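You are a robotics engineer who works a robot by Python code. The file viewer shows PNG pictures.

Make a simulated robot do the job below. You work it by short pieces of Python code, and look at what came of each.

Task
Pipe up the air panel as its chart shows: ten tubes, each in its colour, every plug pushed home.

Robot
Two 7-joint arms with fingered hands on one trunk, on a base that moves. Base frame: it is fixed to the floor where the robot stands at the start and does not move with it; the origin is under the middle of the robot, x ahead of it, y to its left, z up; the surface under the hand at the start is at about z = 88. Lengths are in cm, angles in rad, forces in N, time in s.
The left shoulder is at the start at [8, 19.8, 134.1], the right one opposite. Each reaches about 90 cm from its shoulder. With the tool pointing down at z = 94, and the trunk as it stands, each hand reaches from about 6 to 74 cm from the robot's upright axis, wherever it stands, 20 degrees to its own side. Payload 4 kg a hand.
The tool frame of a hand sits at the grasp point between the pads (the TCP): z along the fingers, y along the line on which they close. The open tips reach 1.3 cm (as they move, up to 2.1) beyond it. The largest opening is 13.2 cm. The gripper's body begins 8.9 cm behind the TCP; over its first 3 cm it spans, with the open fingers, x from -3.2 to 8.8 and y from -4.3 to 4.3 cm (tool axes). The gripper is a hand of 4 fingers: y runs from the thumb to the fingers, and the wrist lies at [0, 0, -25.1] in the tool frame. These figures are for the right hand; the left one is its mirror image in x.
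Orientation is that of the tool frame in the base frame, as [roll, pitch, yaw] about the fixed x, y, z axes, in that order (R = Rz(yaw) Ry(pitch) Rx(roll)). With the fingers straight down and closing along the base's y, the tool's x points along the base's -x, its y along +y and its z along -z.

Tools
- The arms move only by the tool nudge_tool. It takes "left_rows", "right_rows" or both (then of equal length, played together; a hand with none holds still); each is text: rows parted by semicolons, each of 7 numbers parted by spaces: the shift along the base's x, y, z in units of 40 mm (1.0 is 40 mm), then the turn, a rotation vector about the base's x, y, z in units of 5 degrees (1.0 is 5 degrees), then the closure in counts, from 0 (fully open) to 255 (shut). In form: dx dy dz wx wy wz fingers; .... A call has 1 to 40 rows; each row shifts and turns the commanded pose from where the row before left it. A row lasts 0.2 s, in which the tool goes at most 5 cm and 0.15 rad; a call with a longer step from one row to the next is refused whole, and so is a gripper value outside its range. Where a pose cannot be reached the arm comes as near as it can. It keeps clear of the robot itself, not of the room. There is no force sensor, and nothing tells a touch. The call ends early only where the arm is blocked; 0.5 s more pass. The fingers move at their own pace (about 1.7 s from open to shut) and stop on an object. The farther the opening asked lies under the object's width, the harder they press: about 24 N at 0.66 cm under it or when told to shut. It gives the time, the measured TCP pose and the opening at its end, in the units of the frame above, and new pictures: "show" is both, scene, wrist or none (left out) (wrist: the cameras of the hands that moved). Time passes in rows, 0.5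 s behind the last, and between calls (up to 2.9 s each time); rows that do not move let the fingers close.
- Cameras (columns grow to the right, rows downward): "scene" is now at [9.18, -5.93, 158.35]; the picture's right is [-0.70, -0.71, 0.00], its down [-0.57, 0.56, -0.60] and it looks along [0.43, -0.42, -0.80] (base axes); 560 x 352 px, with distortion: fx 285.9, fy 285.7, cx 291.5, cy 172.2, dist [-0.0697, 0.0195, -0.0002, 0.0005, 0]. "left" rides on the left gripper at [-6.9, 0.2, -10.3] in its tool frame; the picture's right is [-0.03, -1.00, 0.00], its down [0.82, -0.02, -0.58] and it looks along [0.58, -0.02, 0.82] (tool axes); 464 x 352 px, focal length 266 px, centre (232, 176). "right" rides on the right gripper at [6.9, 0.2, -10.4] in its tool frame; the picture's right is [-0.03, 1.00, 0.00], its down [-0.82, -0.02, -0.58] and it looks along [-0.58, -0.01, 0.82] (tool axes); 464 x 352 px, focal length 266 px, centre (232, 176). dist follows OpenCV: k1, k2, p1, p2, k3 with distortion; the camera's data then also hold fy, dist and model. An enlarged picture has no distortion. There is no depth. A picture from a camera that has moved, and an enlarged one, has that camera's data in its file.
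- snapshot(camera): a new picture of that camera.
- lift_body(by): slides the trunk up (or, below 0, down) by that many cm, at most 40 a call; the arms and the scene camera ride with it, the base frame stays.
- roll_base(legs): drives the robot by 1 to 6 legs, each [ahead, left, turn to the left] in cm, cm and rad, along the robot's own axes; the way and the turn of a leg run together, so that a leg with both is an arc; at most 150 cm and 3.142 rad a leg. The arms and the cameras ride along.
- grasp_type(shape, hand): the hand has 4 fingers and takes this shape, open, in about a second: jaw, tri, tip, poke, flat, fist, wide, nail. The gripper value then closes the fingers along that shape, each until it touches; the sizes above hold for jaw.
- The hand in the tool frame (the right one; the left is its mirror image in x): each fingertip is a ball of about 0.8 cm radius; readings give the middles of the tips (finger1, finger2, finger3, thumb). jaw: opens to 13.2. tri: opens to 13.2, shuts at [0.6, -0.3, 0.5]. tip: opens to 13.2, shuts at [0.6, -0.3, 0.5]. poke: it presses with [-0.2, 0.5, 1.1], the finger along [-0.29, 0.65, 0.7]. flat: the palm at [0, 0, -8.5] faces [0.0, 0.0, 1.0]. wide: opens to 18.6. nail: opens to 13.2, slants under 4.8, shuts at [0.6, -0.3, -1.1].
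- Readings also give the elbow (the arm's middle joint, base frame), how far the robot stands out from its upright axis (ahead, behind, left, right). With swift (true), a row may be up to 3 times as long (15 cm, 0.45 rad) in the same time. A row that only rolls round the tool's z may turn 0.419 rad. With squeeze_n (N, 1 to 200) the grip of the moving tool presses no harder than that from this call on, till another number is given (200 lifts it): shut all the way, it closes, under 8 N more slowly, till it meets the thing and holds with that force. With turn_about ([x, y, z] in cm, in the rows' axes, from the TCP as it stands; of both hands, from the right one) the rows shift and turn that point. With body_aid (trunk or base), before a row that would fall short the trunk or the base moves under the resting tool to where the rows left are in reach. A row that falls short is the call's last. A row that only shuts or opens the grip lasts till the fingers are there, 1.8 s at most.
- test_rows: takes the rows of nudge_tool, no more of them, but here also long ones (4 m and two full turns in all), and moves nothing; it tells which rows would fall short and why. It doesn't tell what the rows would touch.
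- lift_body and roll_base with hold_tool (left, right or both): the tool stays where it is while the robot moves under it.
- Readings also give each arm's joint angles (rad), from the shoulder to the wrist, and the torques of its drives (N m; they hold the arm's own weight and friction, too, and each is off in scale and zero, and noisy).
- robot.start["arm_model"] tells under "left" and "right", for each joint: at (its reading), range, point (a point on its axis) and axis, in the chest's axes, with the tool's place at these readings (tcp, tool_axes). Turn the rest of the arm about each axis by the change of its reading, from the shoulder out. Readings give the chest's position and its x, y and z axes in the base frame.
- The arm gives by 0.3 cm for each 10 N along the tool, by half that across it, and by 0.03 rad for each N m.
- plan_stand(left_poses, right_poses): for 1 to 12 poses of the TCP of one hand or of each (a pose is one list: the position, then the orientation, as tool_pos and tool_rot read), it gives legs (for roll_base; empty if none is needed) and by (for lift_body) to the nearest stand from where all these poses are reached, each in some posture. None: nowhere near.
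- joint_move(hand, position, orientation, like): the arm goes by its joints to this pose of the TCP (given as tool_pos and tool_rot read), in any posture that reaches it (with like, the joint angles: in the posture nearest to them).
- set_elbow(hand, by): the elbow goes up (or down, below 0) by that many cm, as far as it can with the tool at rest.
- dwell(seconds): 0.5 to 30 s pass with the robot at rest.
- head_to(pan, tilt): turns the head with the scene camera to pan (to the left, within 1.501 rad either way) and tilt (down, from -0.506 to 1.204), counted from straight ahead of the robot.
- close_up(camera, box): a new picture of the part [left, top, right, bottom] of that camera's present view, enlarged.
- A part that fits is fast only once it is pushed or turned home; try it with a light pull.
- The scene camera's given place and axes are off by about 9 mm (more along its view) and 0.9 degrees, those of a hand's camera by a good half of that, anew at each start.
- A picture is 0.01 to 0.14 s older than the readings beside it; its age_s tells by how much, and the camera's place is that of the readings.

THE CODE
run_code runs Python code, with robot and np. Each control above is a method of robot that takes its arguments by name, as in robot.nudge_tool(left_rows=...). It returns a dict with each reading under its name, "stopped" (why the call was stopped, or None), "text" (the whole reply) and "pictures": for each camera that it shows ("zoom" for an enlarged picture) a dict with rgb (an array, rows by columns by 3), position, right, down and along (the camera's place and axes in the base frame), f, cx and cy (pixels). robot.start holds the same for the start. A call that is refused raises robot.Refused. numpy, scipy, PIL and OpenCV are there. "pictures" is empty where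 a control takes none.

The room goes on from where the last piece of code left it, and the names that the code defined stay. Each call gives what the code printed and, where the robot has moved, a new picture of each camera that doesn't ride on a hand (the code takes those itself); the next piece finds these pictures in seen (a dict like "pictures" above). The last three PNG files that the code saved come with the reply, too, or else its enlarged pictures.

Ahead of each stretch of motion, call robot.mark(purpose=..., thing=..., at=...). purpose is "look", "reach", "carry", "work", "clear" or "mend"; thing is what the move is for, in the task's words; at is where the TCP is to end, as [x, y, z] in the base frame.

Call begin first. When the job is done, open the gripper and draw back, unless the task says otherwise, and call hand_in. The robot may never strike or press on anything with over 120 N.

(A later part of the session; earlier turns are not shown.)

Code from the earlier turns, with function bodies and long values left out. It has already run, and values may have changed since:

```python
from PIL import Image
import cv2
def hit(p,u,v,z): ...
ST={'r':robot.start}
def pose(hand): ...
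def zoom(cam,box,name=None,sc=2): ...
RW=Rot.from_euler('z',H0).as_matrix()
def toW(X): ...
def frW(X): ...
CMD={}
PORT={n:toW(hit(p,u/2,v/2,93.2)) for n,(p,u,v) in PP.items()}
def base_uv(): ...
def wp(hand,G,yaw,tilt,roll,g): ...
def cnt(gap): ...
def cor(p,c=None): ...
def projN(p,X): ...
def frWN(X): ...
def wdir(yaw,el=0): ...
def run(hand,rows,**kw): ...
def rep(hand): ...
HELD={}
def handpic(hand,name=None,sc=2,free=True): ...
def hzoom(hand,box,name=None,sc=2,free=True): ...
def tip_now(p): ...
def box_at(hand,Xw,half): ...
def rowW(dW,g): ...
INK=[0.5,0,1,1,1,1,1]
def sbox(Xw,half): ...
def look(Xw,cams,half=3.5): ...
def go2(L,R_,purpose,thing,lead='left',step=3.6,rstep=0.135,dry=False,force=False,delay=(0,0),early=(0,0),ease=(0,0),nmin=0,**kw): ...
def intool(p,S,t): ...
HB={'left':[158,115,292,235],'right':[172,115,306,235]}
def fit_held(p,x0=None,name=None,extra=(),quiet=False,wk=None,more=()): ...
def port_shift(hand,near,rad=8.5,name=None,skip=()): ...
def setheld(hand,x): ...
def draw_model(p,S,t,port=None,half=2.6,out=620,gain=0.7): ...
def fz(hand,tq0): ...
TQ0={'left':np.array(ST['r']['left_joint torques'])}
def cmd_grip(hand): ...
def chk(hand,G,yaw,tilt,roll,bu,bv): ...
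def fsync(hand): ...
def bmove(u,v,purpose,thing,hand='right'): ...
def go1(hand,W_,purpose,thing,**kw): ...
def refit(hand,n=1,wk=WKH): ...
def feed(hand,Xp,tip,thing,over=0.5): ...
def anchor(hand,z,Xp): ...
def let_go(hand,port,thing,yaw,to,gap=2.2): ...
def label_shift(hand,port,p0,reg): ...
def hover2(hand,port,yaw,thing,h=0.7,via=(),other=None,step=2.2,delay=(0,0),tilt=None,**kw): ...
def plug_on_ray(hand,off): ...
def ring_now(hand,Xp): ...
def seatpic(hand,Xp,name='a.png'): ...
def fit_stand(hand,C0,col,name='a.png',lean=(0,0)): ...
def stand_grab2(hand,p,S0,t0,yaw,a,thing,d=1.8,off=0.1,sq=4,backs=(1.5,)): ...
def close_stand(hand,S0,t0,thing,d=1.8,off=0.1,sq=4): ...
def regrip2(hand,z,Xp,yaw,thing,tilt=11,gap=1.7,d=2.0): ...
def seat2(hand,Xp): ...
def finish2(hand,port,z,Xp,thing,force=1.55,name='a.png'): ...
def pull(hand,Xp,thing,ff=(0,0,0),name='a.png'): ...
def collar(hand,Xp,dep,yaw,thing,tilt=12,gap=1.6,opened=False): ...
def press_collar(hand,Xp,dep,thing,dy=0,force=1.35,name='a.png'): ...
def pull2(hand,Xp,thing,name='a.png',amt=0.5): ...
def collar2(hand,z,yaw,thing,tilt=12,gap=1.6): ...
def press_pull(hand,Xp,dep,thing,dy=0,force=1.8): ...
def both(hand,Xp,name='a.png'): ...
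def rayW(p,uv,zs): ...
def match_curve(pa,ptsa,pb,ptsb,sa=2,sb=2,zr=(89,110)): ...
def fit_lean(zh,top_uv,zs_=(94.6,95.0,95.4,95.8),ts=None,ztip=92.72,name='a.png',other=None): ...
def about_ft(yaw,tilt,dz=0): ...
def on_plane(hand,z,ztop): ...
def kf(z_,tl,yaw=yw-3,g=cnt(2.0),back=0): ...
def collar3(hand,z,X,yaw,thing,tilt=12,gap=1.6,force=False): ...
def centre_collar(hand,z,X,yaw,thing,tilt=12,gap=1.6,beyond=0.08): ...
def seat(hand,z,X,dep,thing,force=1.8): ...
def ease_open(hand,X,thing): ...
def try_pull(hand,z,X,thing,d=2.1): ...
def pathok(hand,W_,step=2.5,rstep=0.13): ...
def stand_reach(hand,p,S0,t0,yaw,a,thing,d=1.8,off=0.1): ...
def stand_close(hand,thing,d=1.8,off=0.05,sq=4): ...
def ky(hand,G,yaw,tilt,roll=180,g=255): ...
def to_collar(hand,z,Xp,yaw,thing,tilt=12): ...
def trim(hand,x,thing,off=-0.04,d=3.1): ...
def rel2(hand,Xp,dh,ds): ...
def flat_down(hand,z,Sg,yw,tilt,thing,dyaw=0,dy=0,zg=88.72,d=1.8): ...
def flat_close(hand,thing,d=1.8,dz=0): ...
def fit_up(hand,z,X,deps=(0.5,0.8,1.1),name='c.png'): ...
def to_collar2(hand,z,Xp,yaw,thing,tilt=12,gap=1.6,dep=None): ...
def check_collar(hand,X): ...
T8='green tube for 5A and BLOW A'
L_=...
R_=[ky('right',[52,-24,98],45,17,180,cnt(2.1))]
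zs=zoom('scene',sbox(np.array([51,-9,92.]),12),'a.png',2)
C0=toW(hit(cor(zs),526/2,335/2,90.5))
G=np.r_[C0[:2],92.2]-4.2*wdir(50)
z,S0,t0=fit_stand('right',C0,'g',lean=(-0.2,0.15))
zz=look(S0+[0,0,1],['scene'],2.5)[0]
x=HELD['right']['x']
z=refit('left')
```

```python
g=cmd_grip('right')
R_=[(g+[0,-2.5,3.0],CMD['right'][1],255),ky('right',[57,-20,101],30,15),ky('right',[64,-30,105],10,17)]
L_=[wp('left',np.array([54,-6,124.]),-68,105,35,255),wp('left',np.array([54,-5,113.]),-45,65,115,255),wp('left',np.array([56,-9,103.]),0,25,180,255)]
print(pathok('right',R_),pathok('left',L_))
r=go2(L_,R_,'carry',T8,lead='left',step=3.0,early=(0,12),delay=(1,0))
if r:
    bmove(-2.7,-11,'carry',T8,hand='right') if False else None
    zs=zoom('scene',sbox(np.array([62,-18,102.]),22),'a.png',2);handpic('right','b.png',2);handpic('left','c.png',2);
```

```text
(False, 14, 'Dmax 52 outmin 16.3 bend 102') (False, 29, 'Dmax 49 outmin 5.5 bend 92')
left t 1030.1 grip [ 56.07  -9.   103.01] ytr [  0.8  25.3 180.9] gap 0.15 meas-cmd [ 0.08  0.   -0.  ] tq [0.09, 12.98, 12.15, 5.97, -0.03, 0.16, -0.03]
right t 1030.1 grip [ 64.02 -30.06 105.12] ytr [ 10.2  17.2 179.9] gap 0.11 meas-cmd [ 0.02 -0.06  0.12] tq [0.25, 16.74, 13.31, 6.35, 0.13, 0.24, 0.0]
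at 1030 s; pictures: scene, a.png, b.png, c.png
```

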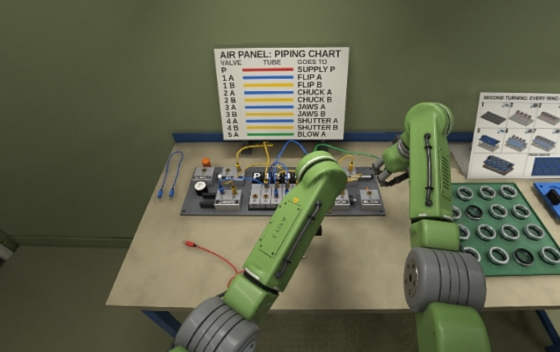

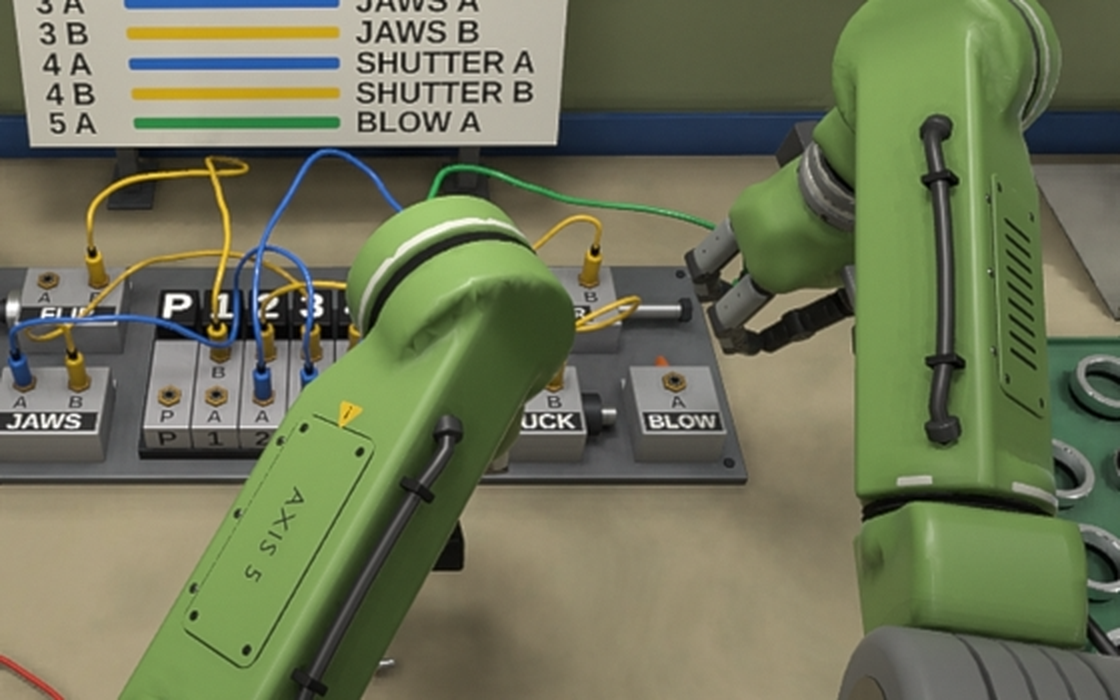

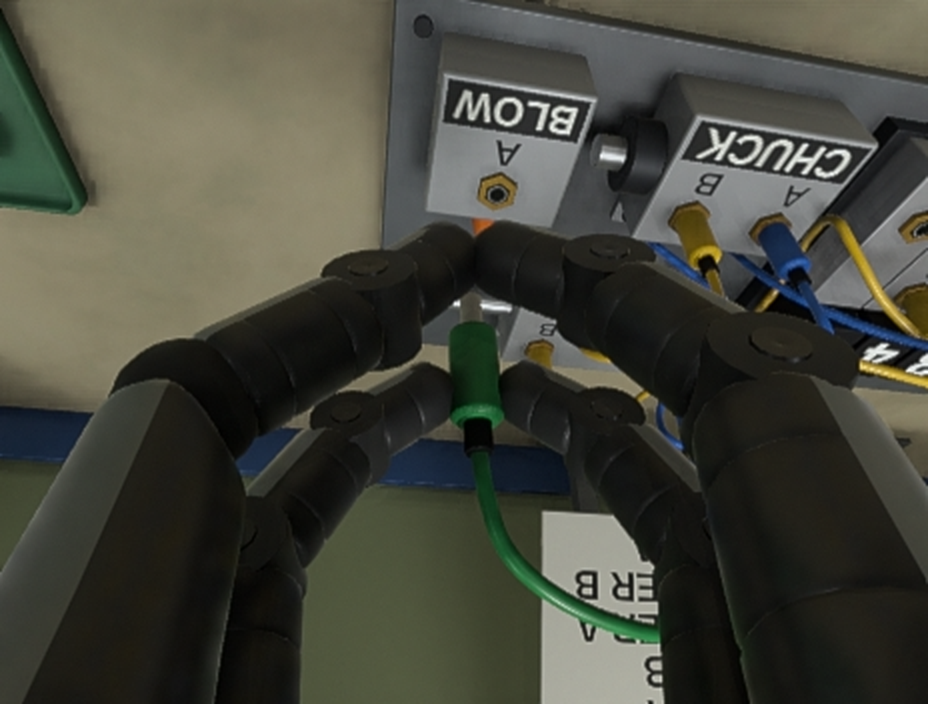

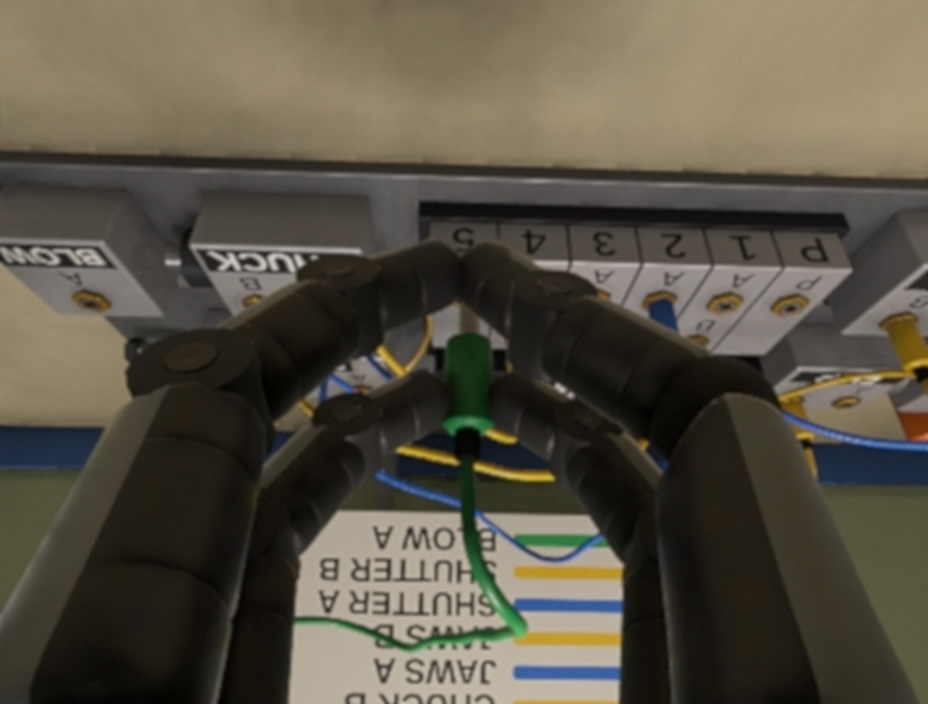

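```python
sh,pR=port_shift('right','BL',rad=2);print(sh)
z=refit('right');plug_on_ray('right',0.13)
r=hover2('right','BL',10,T8,via=[[65.5,-28.7,101]],h=0.5)
z=refit('right');plug_on_ray('right',0.13);p=handpic('right');ls=label_shift('right','BL',p,(62.4,64.6,-31.2,-25.8));print(ls)
Xp=PORT['BL']+(np.r_[ls[:2],0] if ls is not None else sh);tip,t=tip_now(p);print(tip-Xp,t);both('right',Xp,'a.png');print(ST['r']['right_fingertips'][1:3])
```

```text
[('BL', array([-0.01,  0.03]))]
[-0.01  0.03  0.  ]
right held: d 1.81 off 0.07 y 0.02 a 21.4 b -2.1 q 0.83
right t 1032.2 grip [ 66.41 -28.47  96.9 ] ytr [ 16.8  21.5 173.5] gap 0.11 meas-cmd [-0.07  0.09  0.14] tq [-0.23, 17.25, 12.85, 6.44, 0.03, 0.46, -0.04]
right held: d 1.81 off 0.06 y 0.02 a 21.5 b -2.1 q 0.78
(array([-0.05,  0.1 ,  0.  ]), 0.8868088722229004)
(array([-0.05,  0.1 ,  0.  ]), 0.8730007410049438)
[-0.05  0.1   0.  ]
[-0.01  0.01  0.56] [-0.    0.01 -1.  ]
[[-1.72, 1.11, 0.61], [-1.83, -1.27, 0.62]]
at 1033 s; pictures: scene, a.png
```

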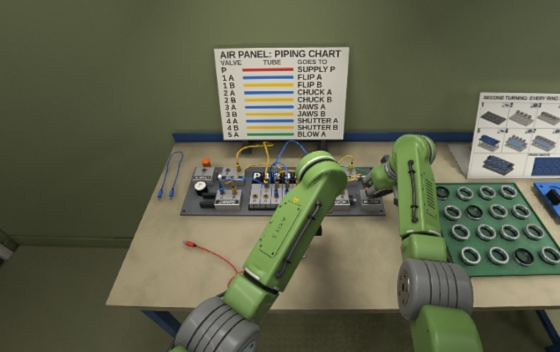

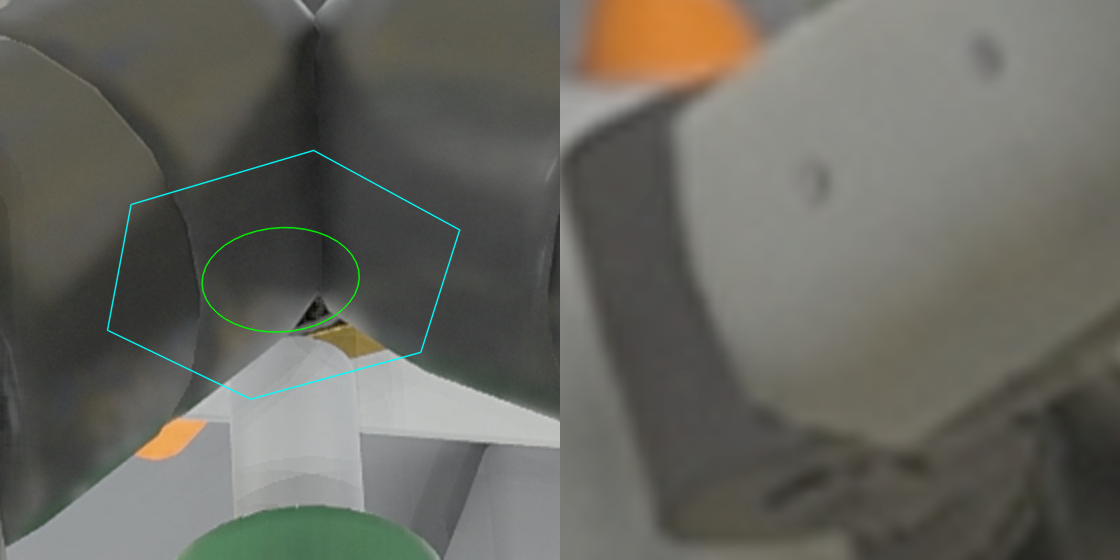

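```python
Xp=Xp-0.06*wdir(10)
z=feed('right',Xp,tip,T8,over=0.85);rep('right');print(ST['r']['right_fingertips'][1:3]);both('right',Xp,'a.png')
```

```text
right held: d 1.73 off 0.06 y 0.02 a 18.6 b -2.0 q 0.72
t 1033.9 F [ 0.6 -0.2  3.6] tip-port [ 0.1  -0.07 -0.58] axis [ 0.05  0.02 -1.  ]
right t 1033.9 grip [ 66.44 -28.66  95.52] ytr [ 16.3  21.6 173.8] gap 0.15 meas-cmd [ 0.01 -0.07  0.17] tq [-0.28, 14.83, 10.21, 5.25, -0.07, 0.05, 0.0]
[[-1.72, 1.11, 0.61], [-1.83, -1.27, 0.62]]
at 1034 s; pictures: scene, a.png
```

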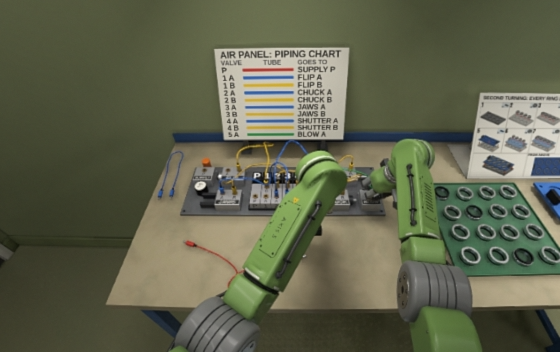

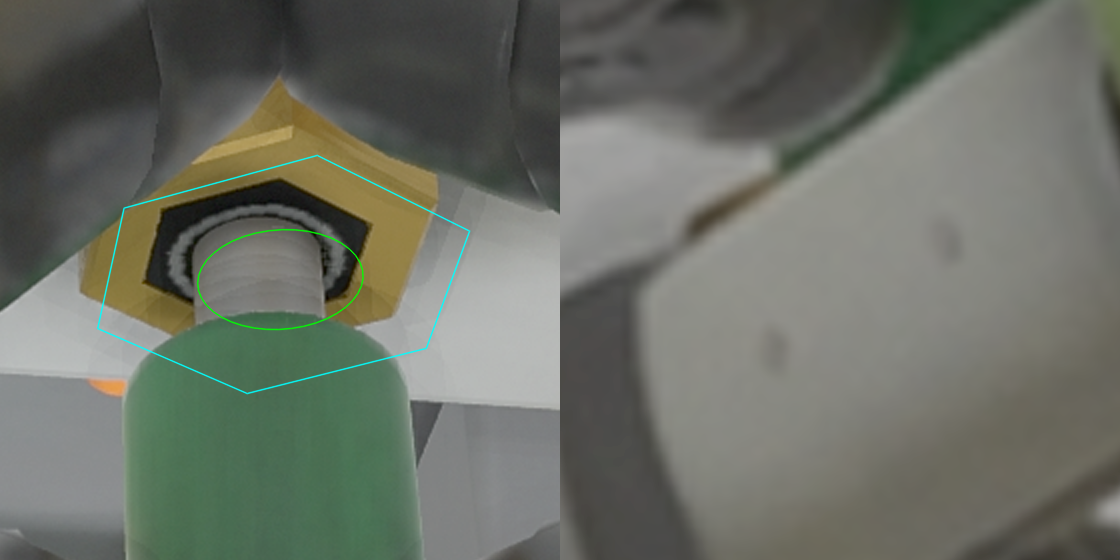

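```python
z_,X3,dep=to_collar2('right',z,Xp,10,T8,tilt=12)
```

```text
ring [-0.09 -0.12  0.  ] 0.7
in tool: d 1.69 off 0.01 y 0.02 a 18.1 b -2.0
depth 0.55 axis [ 0.06  0.02 -1.  ] shift [ 0.04 -0.09] q 0.73
in tool: d 1.68 off -0.01 y 0.02 a 18.1 b -2.0
anchored by -0.02, depth 0.53
right t 1036.4 grip [ 66.54 -28.43  97.03] ytr [ 11.   12.2 179. ] gap 1.57 meas-cmd [0.06 0.01 0.03] tq [-0.66, 18.37, 12.52, 5.87, 0.07, 0.15, -0.06]
ring [ 0.04 -0.12  0.  ] 1.4
in tool: d 3.04 off -0.14 y 0.12 a 5.0 b -1.9
depth 0.44 axis [ 0.13 -0.01 -0.99] shift [0.24 0.16] q 0.46
in tool: d 2.68 off -0.40 y 0.10 a 5.0 b -1.9
anchored by -0.45, depth 0.11
at 1036 s; pictures: scene, c.png
```

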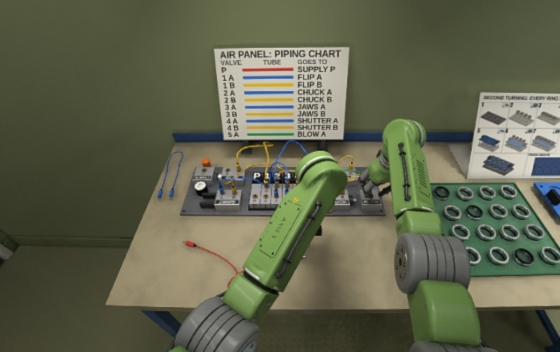

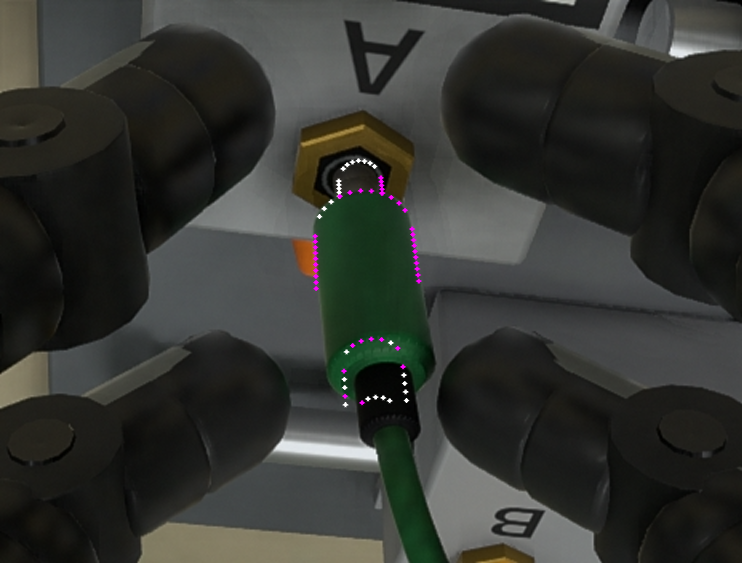

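```python
fit_held(z_,[3.15,0.3,0.3,16/30,-6/30],'c.png',wk=INK);dep=anchor('right',z_,X3);print(tip_now(z_),X3)
```

```text
right held: d 3.10 off 0.36 y 0.26 a 15.0 b -5.2 q 0.77
in tool: d 3.02 off 0.28 y 0.26 a 15.0 b -5.2
anchored by -0.12, depth 0.42
(array([ 66.51, -28.55,  92.71]), array([-0.03, -0.09, -1.  ])) [ 66.53 -28.55  93.13]
at 1036 s; pictures: c.png
```

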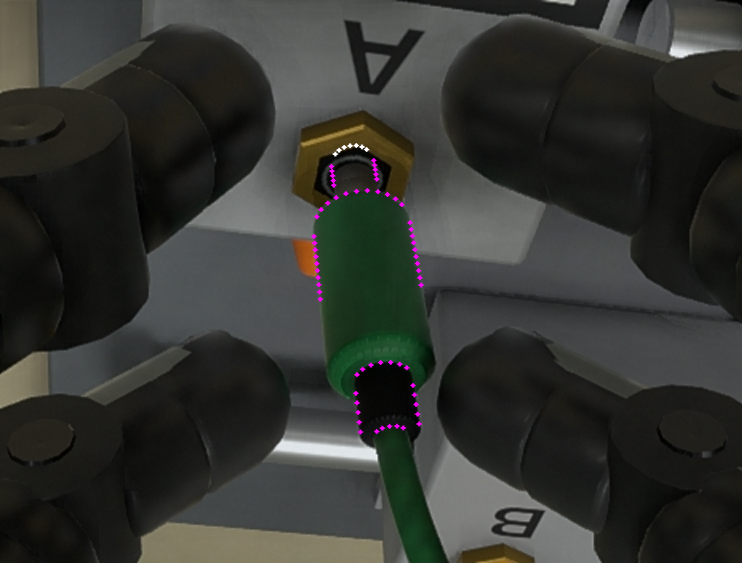

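```python
FFU=0.27
trim('right',[3.05,0.31,0.0,15/30],T8,off=0.02)
ok=press_pull('right',X3,dep,T8,dy=0);print(ok)
```

```text
pressed: grip [ 66.74 -28.5   95.96] lag [ 0.24 -0.09  1.55] F [ 2.  -2.9 18.6] tips [[-1.88, 0.88, 0.46], [-1.79, -0.84, 0.55]]
drop 1.06 (wanted 0.86)
pull: grip [ 66.77 -28.49  96.19] rise 0.23 lag [ 0.   -0.09 -0.21] F [ 1.2 -3.4 -5.5]
True
at 1041 s; pictures: scene, b.png, a.png
```

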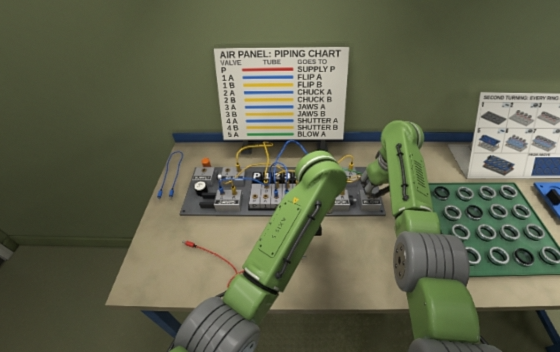

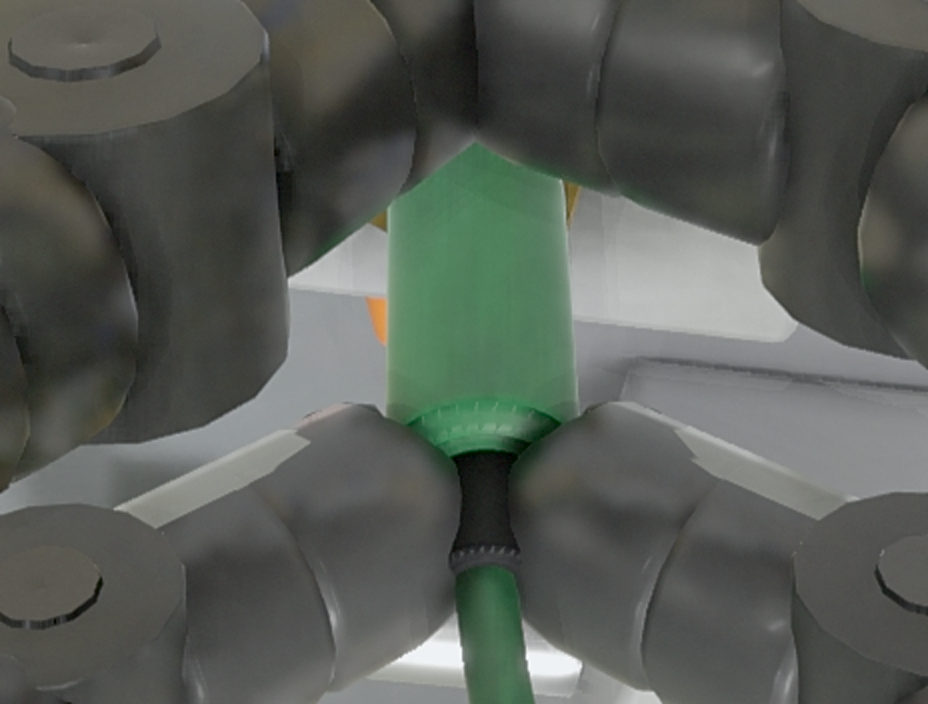

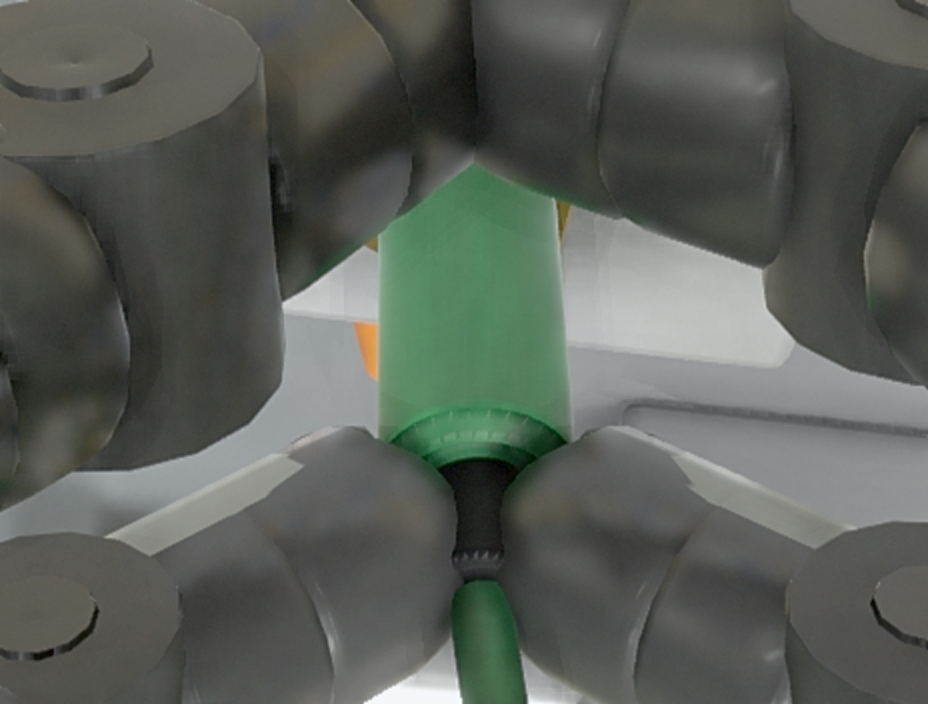

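```python
W_=let_go('right','BL',T8,10,np.array([58,-30,104.]),gap=1.9);seatpic('right',X3);z=refit('left');print(ST['r']['left_fingertips'][1:3])
bu,bv=base_uv()[:2]
for tl in (13,18,27): print(tl,chk('left',[65.5,-9,96],26,tl,180,bu,bv),chk('left',[65.5,-9,96],26,tl,180,bu+1,bv-9))
```

```text
-0.6807275924656881 206.84592201338467
left held: d 1.86 off 0.38 y -0.25 a 31.0 b 0.5 q 0.62
[[1.77, 0.9, 0.54], [1.85, -1.45, 0.55]]
13 (False, array([ 63.,  31.,  35.,   5., 124.,  77.])) (False, array([ 59.,  26.,  32.,  11., 123.,  77.]))
18 (False, array([ 62.,  30.,  34.,   5., 124.,  73.])) (False, array([ 58.,  25.,  31.,  11., 120.,  77.]))
27 (False, array([ 61.,  28.,  31.,   5., 123.,  68.])) (False, array([ 56.,  22.,  28.,  10., 117.,  75.]))
at 1043 s; pictures: scene, a.png
```

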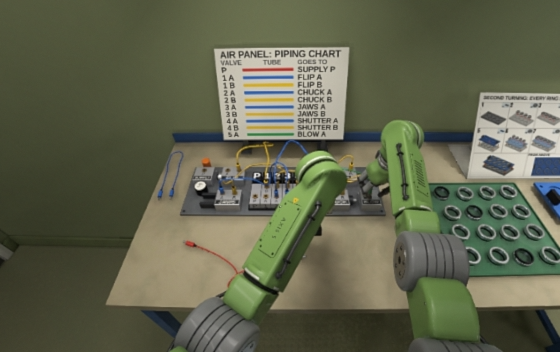

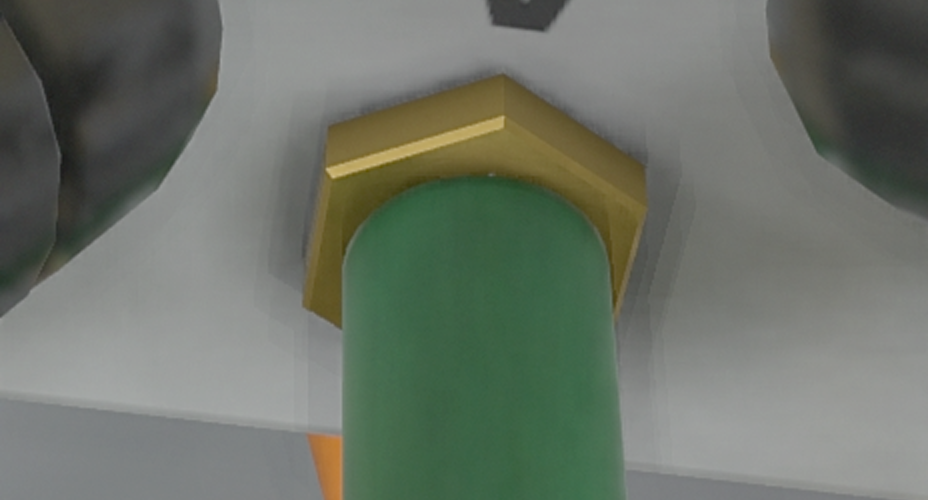

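```python
def repress(hand,X,thing,yaw,amt=1.5,name='a.png'):
    z=hzoom(hand,[HB[hand][0],105,HB[hand][2],235],free=False);setheld(hand,intool(z,X+[0,0,0.05],np.array([0,0,-1.])));fit_held(z,HELD[hand]['x'],wk=INK);anchor(hand,z,X);x=HELD[hand]['x'].copy()
    trim(hand,x,thing,off=0.0 if hand=='right' else 0.05);press_collar(hand,X,1.25,thing,force=amt,name='b.png')
    e=RW.T@(pose(hand)[0]-CMD[hand][0]);n=int(np.ceil(e[2]/0.6));run(hand,[rowW(np.array([FFU,0,e[2]-0.1])/n,255)]*n+[rowW([0,0,0],cnt(1.9))]);fsync(hand);seatpic(hand,X,name)
FFU=0.2;repress('right',X3,T8,10)
```

```text
in tool: d 3.07 off -0.21 y -0.16 a 12.1 b -0.2
right held: d 3.28 off 0.09 y -0.04 a 14.6 b -1.4 q 0.77
in tool: d 3.10 off -0.08 y -0.05 a 14.6 b -1.4
anchored by -0.24, depth 1.25
pressed: grip [ 66.74 -28.35  96.03] lag [0.23 0.04 1.23] F [-0.9 -0.1 17.8] tips [[-1.79, 0.71, 0.49], [-1.78, -0.9, 0.47]]
-0.6805875671676673 209.99222806150286
at 1046 s; pictures: scene, b.png, a.png
```

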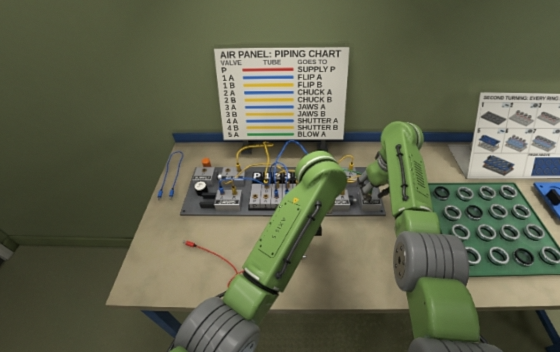

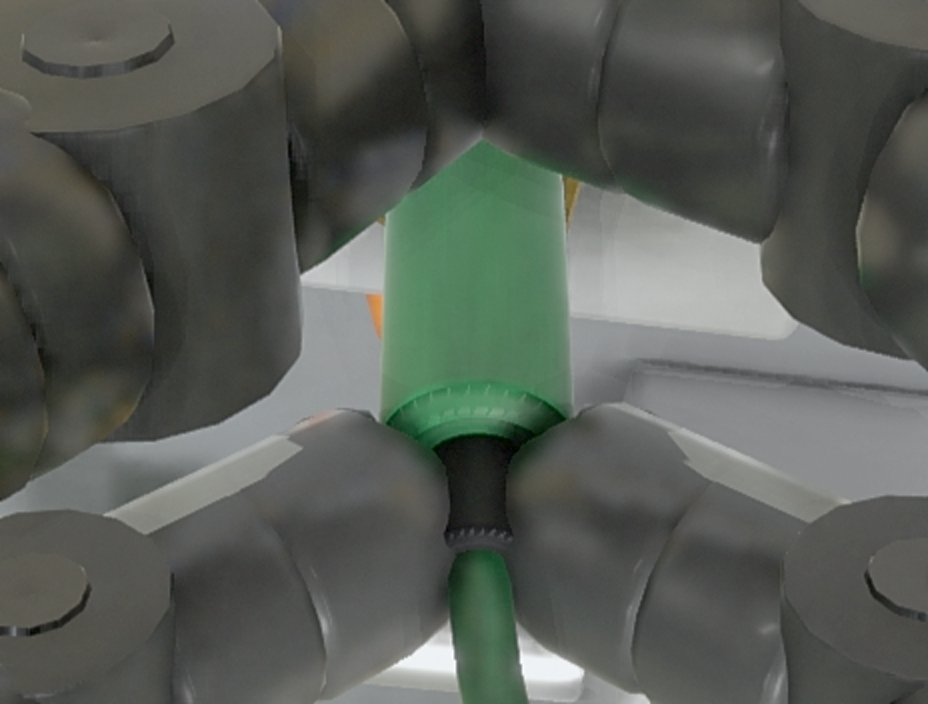

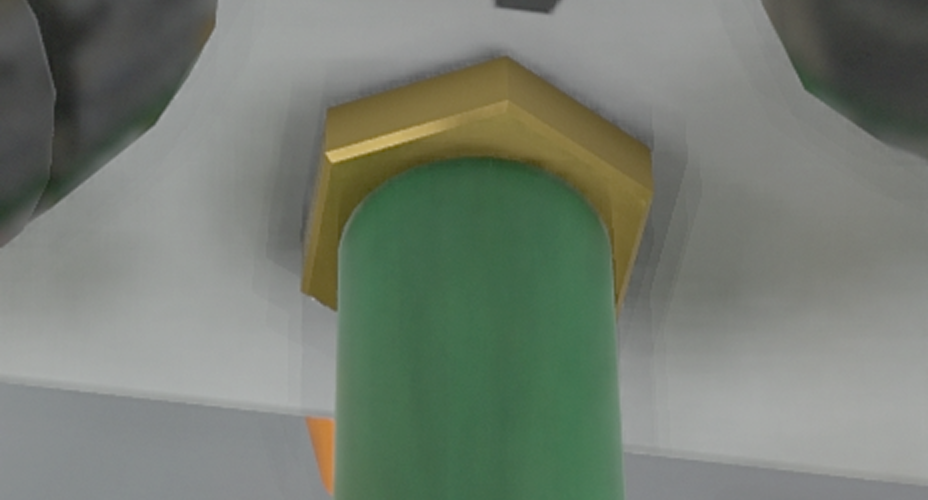

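```python
plug_on_ray('left',0.15);x=HELD['left']['x'].copy();x[3]=28/30;setheld('left',x);g=cmd_grip('right')
R_=[ky('right',g-1.4*wdir(10)+[0,0,1.3],10,14,180,cnt(1.9)),ky('right',g-5*wdir(10)+[0,-1,5],14,16,180,cnt(2.0)),ky('right',[57,-33,105],20,20,180,cnt(2.1))]
r=hover2('left','5A',26,T8,other=R_,delay=(3,0),via=[[61.5,-10.5,100.5]],h=0.6)
z=refit('left');plug_on_ray('left',0.15);p=handpic('left');tip,t=tip_now(p);print(tip-PORT['5A'],t);both('left',PORT['5A'],'a.png');handpic('left','b.png',2);print(ST['r']['left_fingertips'][1:3])
```

```text
left t 1049.4 grip [65.45 -9.3  96.83] ytr [ 27.4  28.2 181.3] gap 0.15 meas-cmd [-0.05  0.    0.07] tq [0.45, 19.15, 11.77, 5.88, -0.16, -0.03, -0.03]
right t 1049.4 grip [ 57.13 -33.06 105.12] ytr [ 19.5  20.2 180.6] gap 2.2 meas-cmd [ 0.13 -0.06  0.12] tq [-0.4, 14.06, 12.31, 5.43, 0.15, 0.37, 0.05]
left held: d 1.82 off 0.24 y -0.25 a 28.4 b 0.5 q 0.69
[-0.06  0.01  0.63] [-0.  0. -1.]
[[1.77, 0.9, 0.54], [1.85, -1.45, 0.55]]
at 1049 s; pictures: scene, a.png, b.png
```

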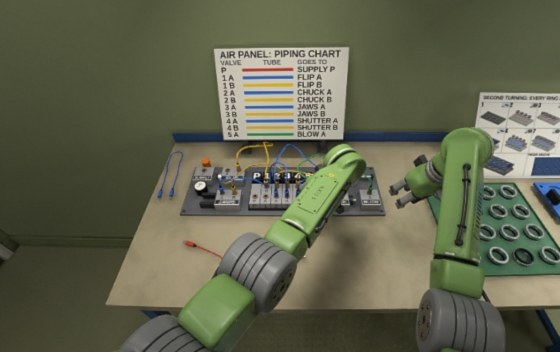

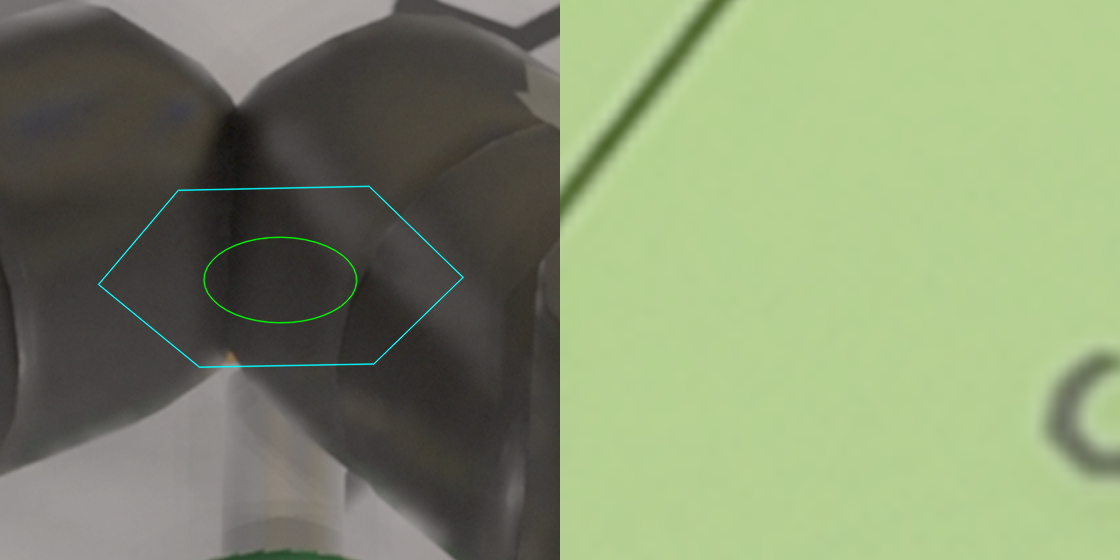

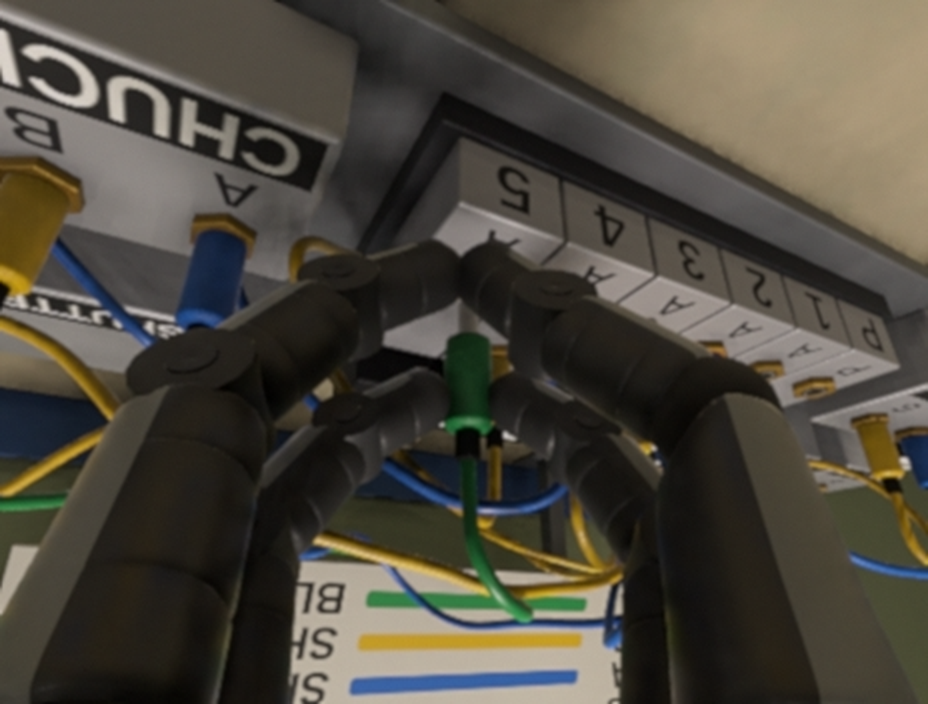

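```python
ls=label_shift('left','CA',p,(62.6,64.9,-18.5,-14.0));print(ls)
zt=hzoom('left',box_at('left',PORT['5A']+[-2,0,-0.4],4));q=cor(zt);im=cv2.resize(np.asarray(zt['rgb']),None,fx=2,fy=2,interpolation=cv2.INTER_CUBIC)
for v_ in (-10.7,-7.3,-3.9): 
    uv=projN(q,frWN(np.array([[62.5,v_,92.72],[71,v_,92.72]])))*2;cv2.line(im,tuple(uv[0].astype(int)),tuple(uv[1].astype(int)),(0,255,255),1,cv2.LINE_AA)
Image.fromarray(im).save('a.png');print(PORT['5A'],PORT['4A'],PORT['3A'])
```

```text
(array([0.12, 0.05, 0.  ]), 0.8993131518363953)
(array([0.12, 0.05, 0.  ]), 0.8908290266990662)
[0.12 0.05 0.  ]
[65.52 -9.01 93.13] [65.57 -5.61 93.13] [65.61 -2.21 93.13]
at 1049 s; pictures: a.png
```

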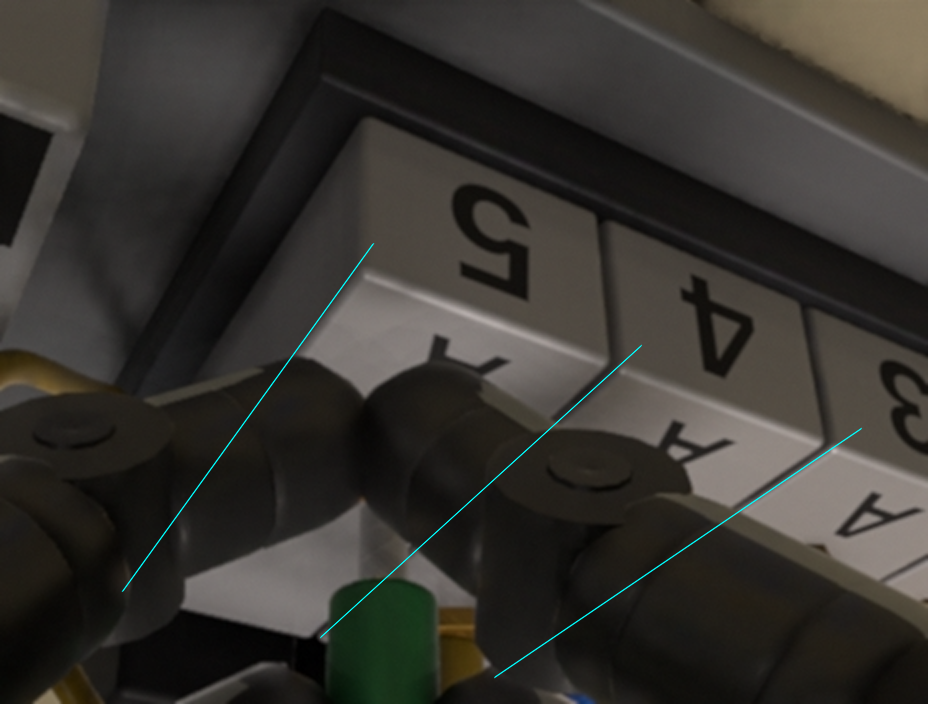

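```python
Xp=PORT['5A']+[0.03,0.01,0]
z=feed('left',Xp,tip,T8,over=0.8);rep('left');print(ST['r']['left_fingertips'][1:3]);both('left',Xp,'a.png')
```

```text
left held: d 1.82 off 0.49 y -0.25 a 33.0 b 0.9 q 0.76
t 1050.5 F [0.1 0.2 4.4] tip-port [ 0.07  0.04 -0.61] axis [-0.07 -0.04 -1.  ]
left t 1050.5 grip [65.51 -9.29 95.6 ] ytr [ 27.4  28.4 181.3] gap 0.15 meas-cmd [-0.08  0.01  0.26] tq [0.11, 16.42, 9.78, 3.88, 0.29, 0.03, 0.08]
[[1.77, 0.9, 0.54], [1.85, -1.45, 0.55]]
at 1051 s; pictures: scene, a.png
```

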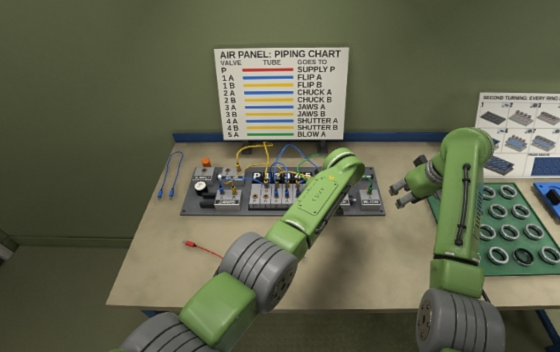

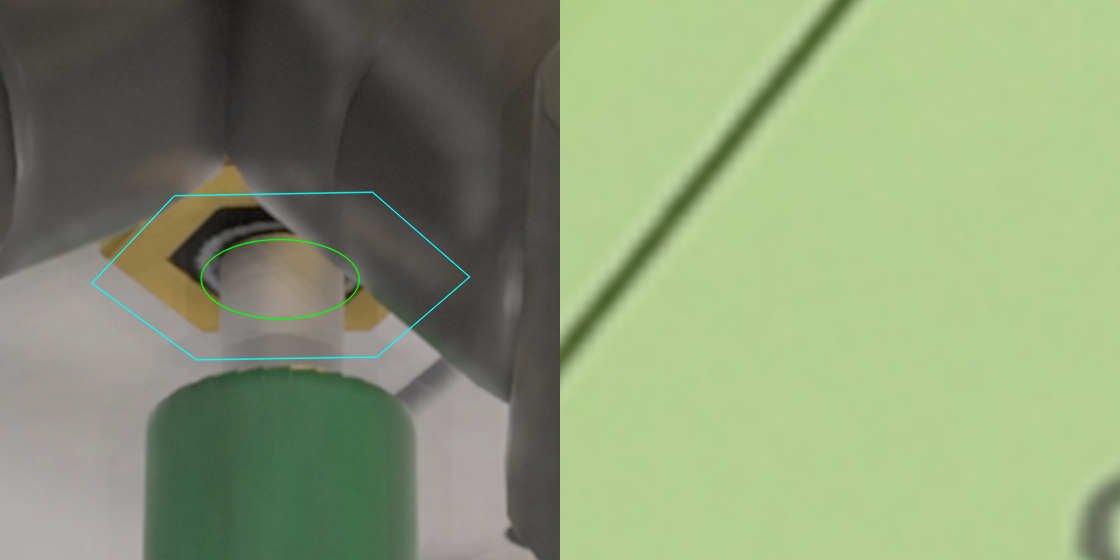

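```python
robot.mark(purpose='work',thing=T8,at=list((CMD['left'][0]-[0,0,0.4]).round(1)))
w_=wdir(27);run('left',[rowW(-0.2*w_+[0,0,-0.05],255),rowW([0,0,-0.25],255)]);rep('left');print(fz('left',TQ0['left']),ST['r']['left_fingertips'][1:3])
z=refit('left',wk=INK);both('left',Xp,'a.png');handpic('left','b.png',2);
```

```text
left t 1051.1 grip [65.5  -9.35 95.31] ytr [ 27.4  28.5 181.3] gap 0.15 meas-cmd [0.08 0.04 0.27] tq [-0.26, 15.79, 9.23, 3.54, 0.42, 0.21, 0.06]
[-0.53  0.78  5.84] [[1.77, 0.9, 0.54], [1.85, -1.45, 0.55]]
left held: d 1.84 off 0.57 y -0.26 a 31.5 b 1.3 q 0.76
at 1051 s; pictures: scene, a.png, b.png
```

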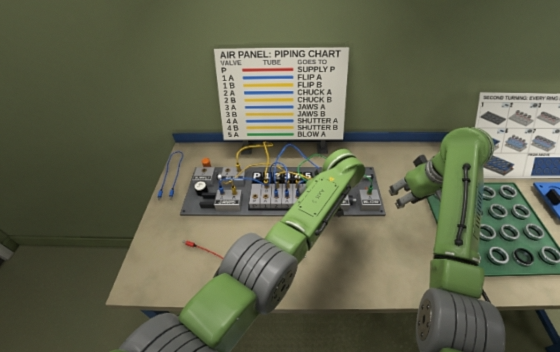

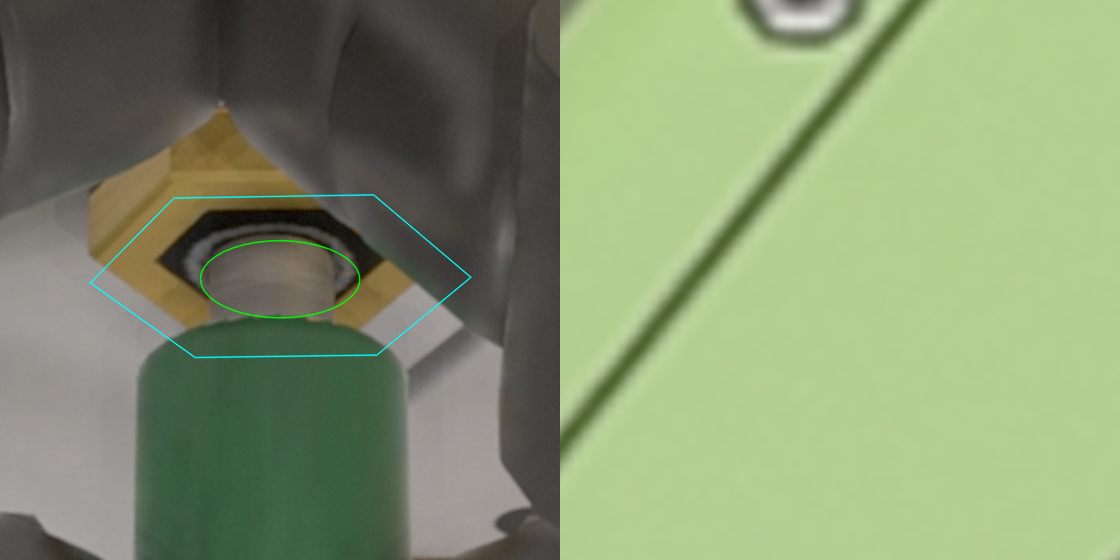

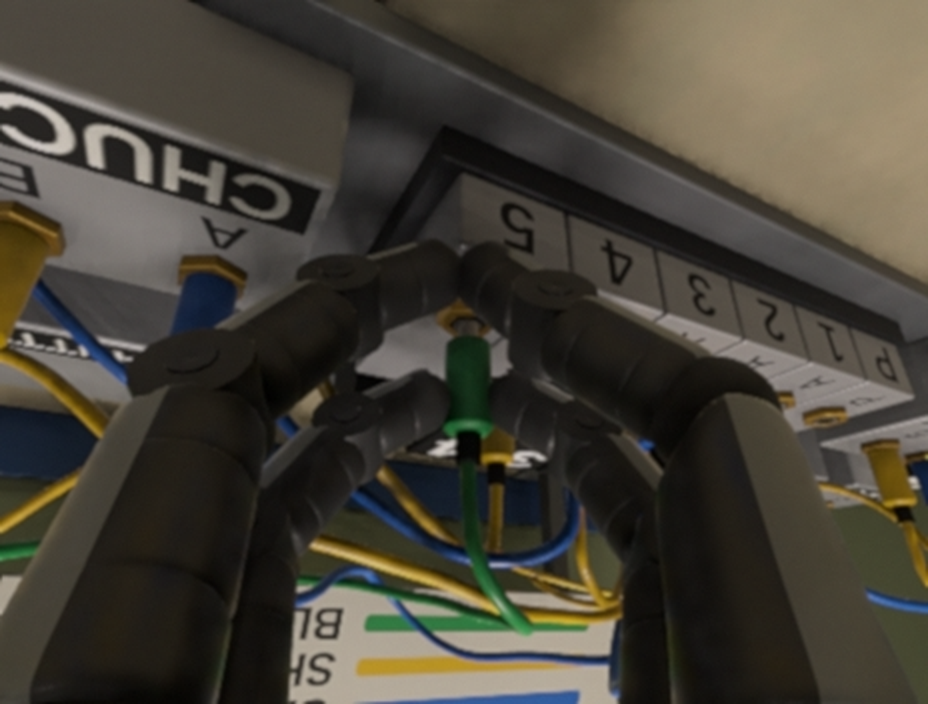

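```python
def check_collar(hand,X):
    z=hzoom(hand,[HB[hand][0],105,HB[hand][2],235],free=False);zt,(X3,uv,sc)=ring_now(hand,X);print('ring',X3-X,'%.1f'%sc);X=X3 if sc>0.9 else X;fit_up(hand,z,X)
    if HELD[hand]['q']<0.65: x=HELD[hand]['x'].copy();fit_held(z,[3.15,0.2,0,x[3]+0.1,0],'c.png',wk=INK,more=[[3.15,0.3,0.3,0.5,-0.2],[3.15,0.3,-0.3,0.5,0.2]])
    dep=anchor(hand,z,X);print(tip_now(z)[1]);return z,X,dep
z_,X3,dep=to_collar2('left',z,Xp,26,T8,tilt=16,dep=0.58)
```

```text
ring [-0.12 -0.1   0.  ] 0.6
in tool: d 1.83 off 0.52 y -0.25 a 30.9 b 1.2
depth 0.91 axis [-0.03 -0.03 -1.  ] shift [0.22 0.07] q 0.77
in tool: d 1.72 off 0.29 y -0.25 a 30.9 b 1.2
anchored by -0.25, depth 0.79
left t 1053.5 grip [65.35 -9.03 96.91] ytr [ 26.8  16.3 180.9] gap 1.57 meas-cmd [-0.13  0.02 -0.05] tq [0.41, 20.54, 11.73, 5.23, -0.01, 0.1, 0.07]
ring [-0.14 -0.03  0.  ] 1.3
in tool: d 3.55 off 0.46 y 0.17 a 17.5 b -1.2
depth 1.05 axis [-0.03  0.01 -1.  ] shift [0.31 0.12] q 0.75
in tool: d 3.25 off 0.13 y 0.17 a 17.5 b -1.2
anchored by -0.44, depth 0.75
[-0.03  0.01 -1.  ]
at 1053 s; pictures: scene, c.png
```

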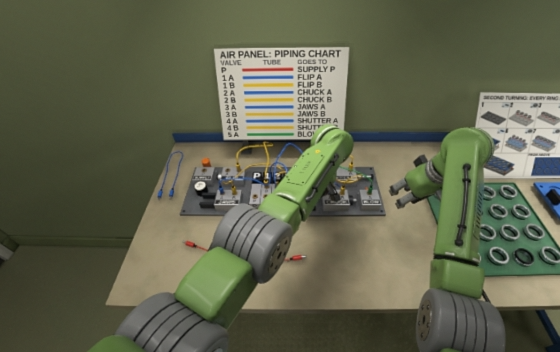

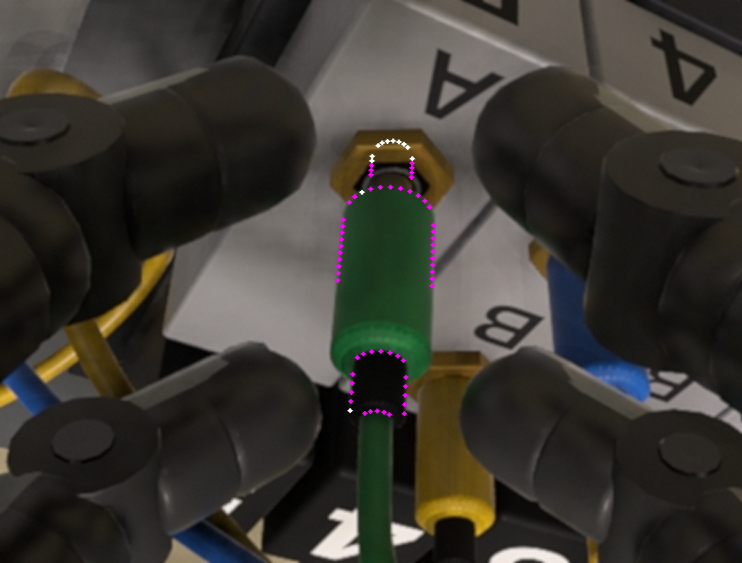

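```python
FFU=0.18
trim('left',[3.25,0.13,0.12,17/30],T8,off=0.09,d=3.12)
ok=press_pull('left',X3,0.68,T8,dy=0);print(ok)
```

```text
pressed: grip [65.55 -9.06 95.81] lag [0.16 0.02 1.31] F [-0.7  4.3 21.8] tips [[1.81, 0.9, 0.51], [1.81, -0.89, 0.49]]
drop 1.08 (wanted 0.60)
pull: grip [65.52 -8.96 96.09] rise 0.28 lag [-0.05  0.13 -0.18] F [ 0.5  0.3 -2. ]
True
at 1058 s; pictures: scene, b.png, a.png
```

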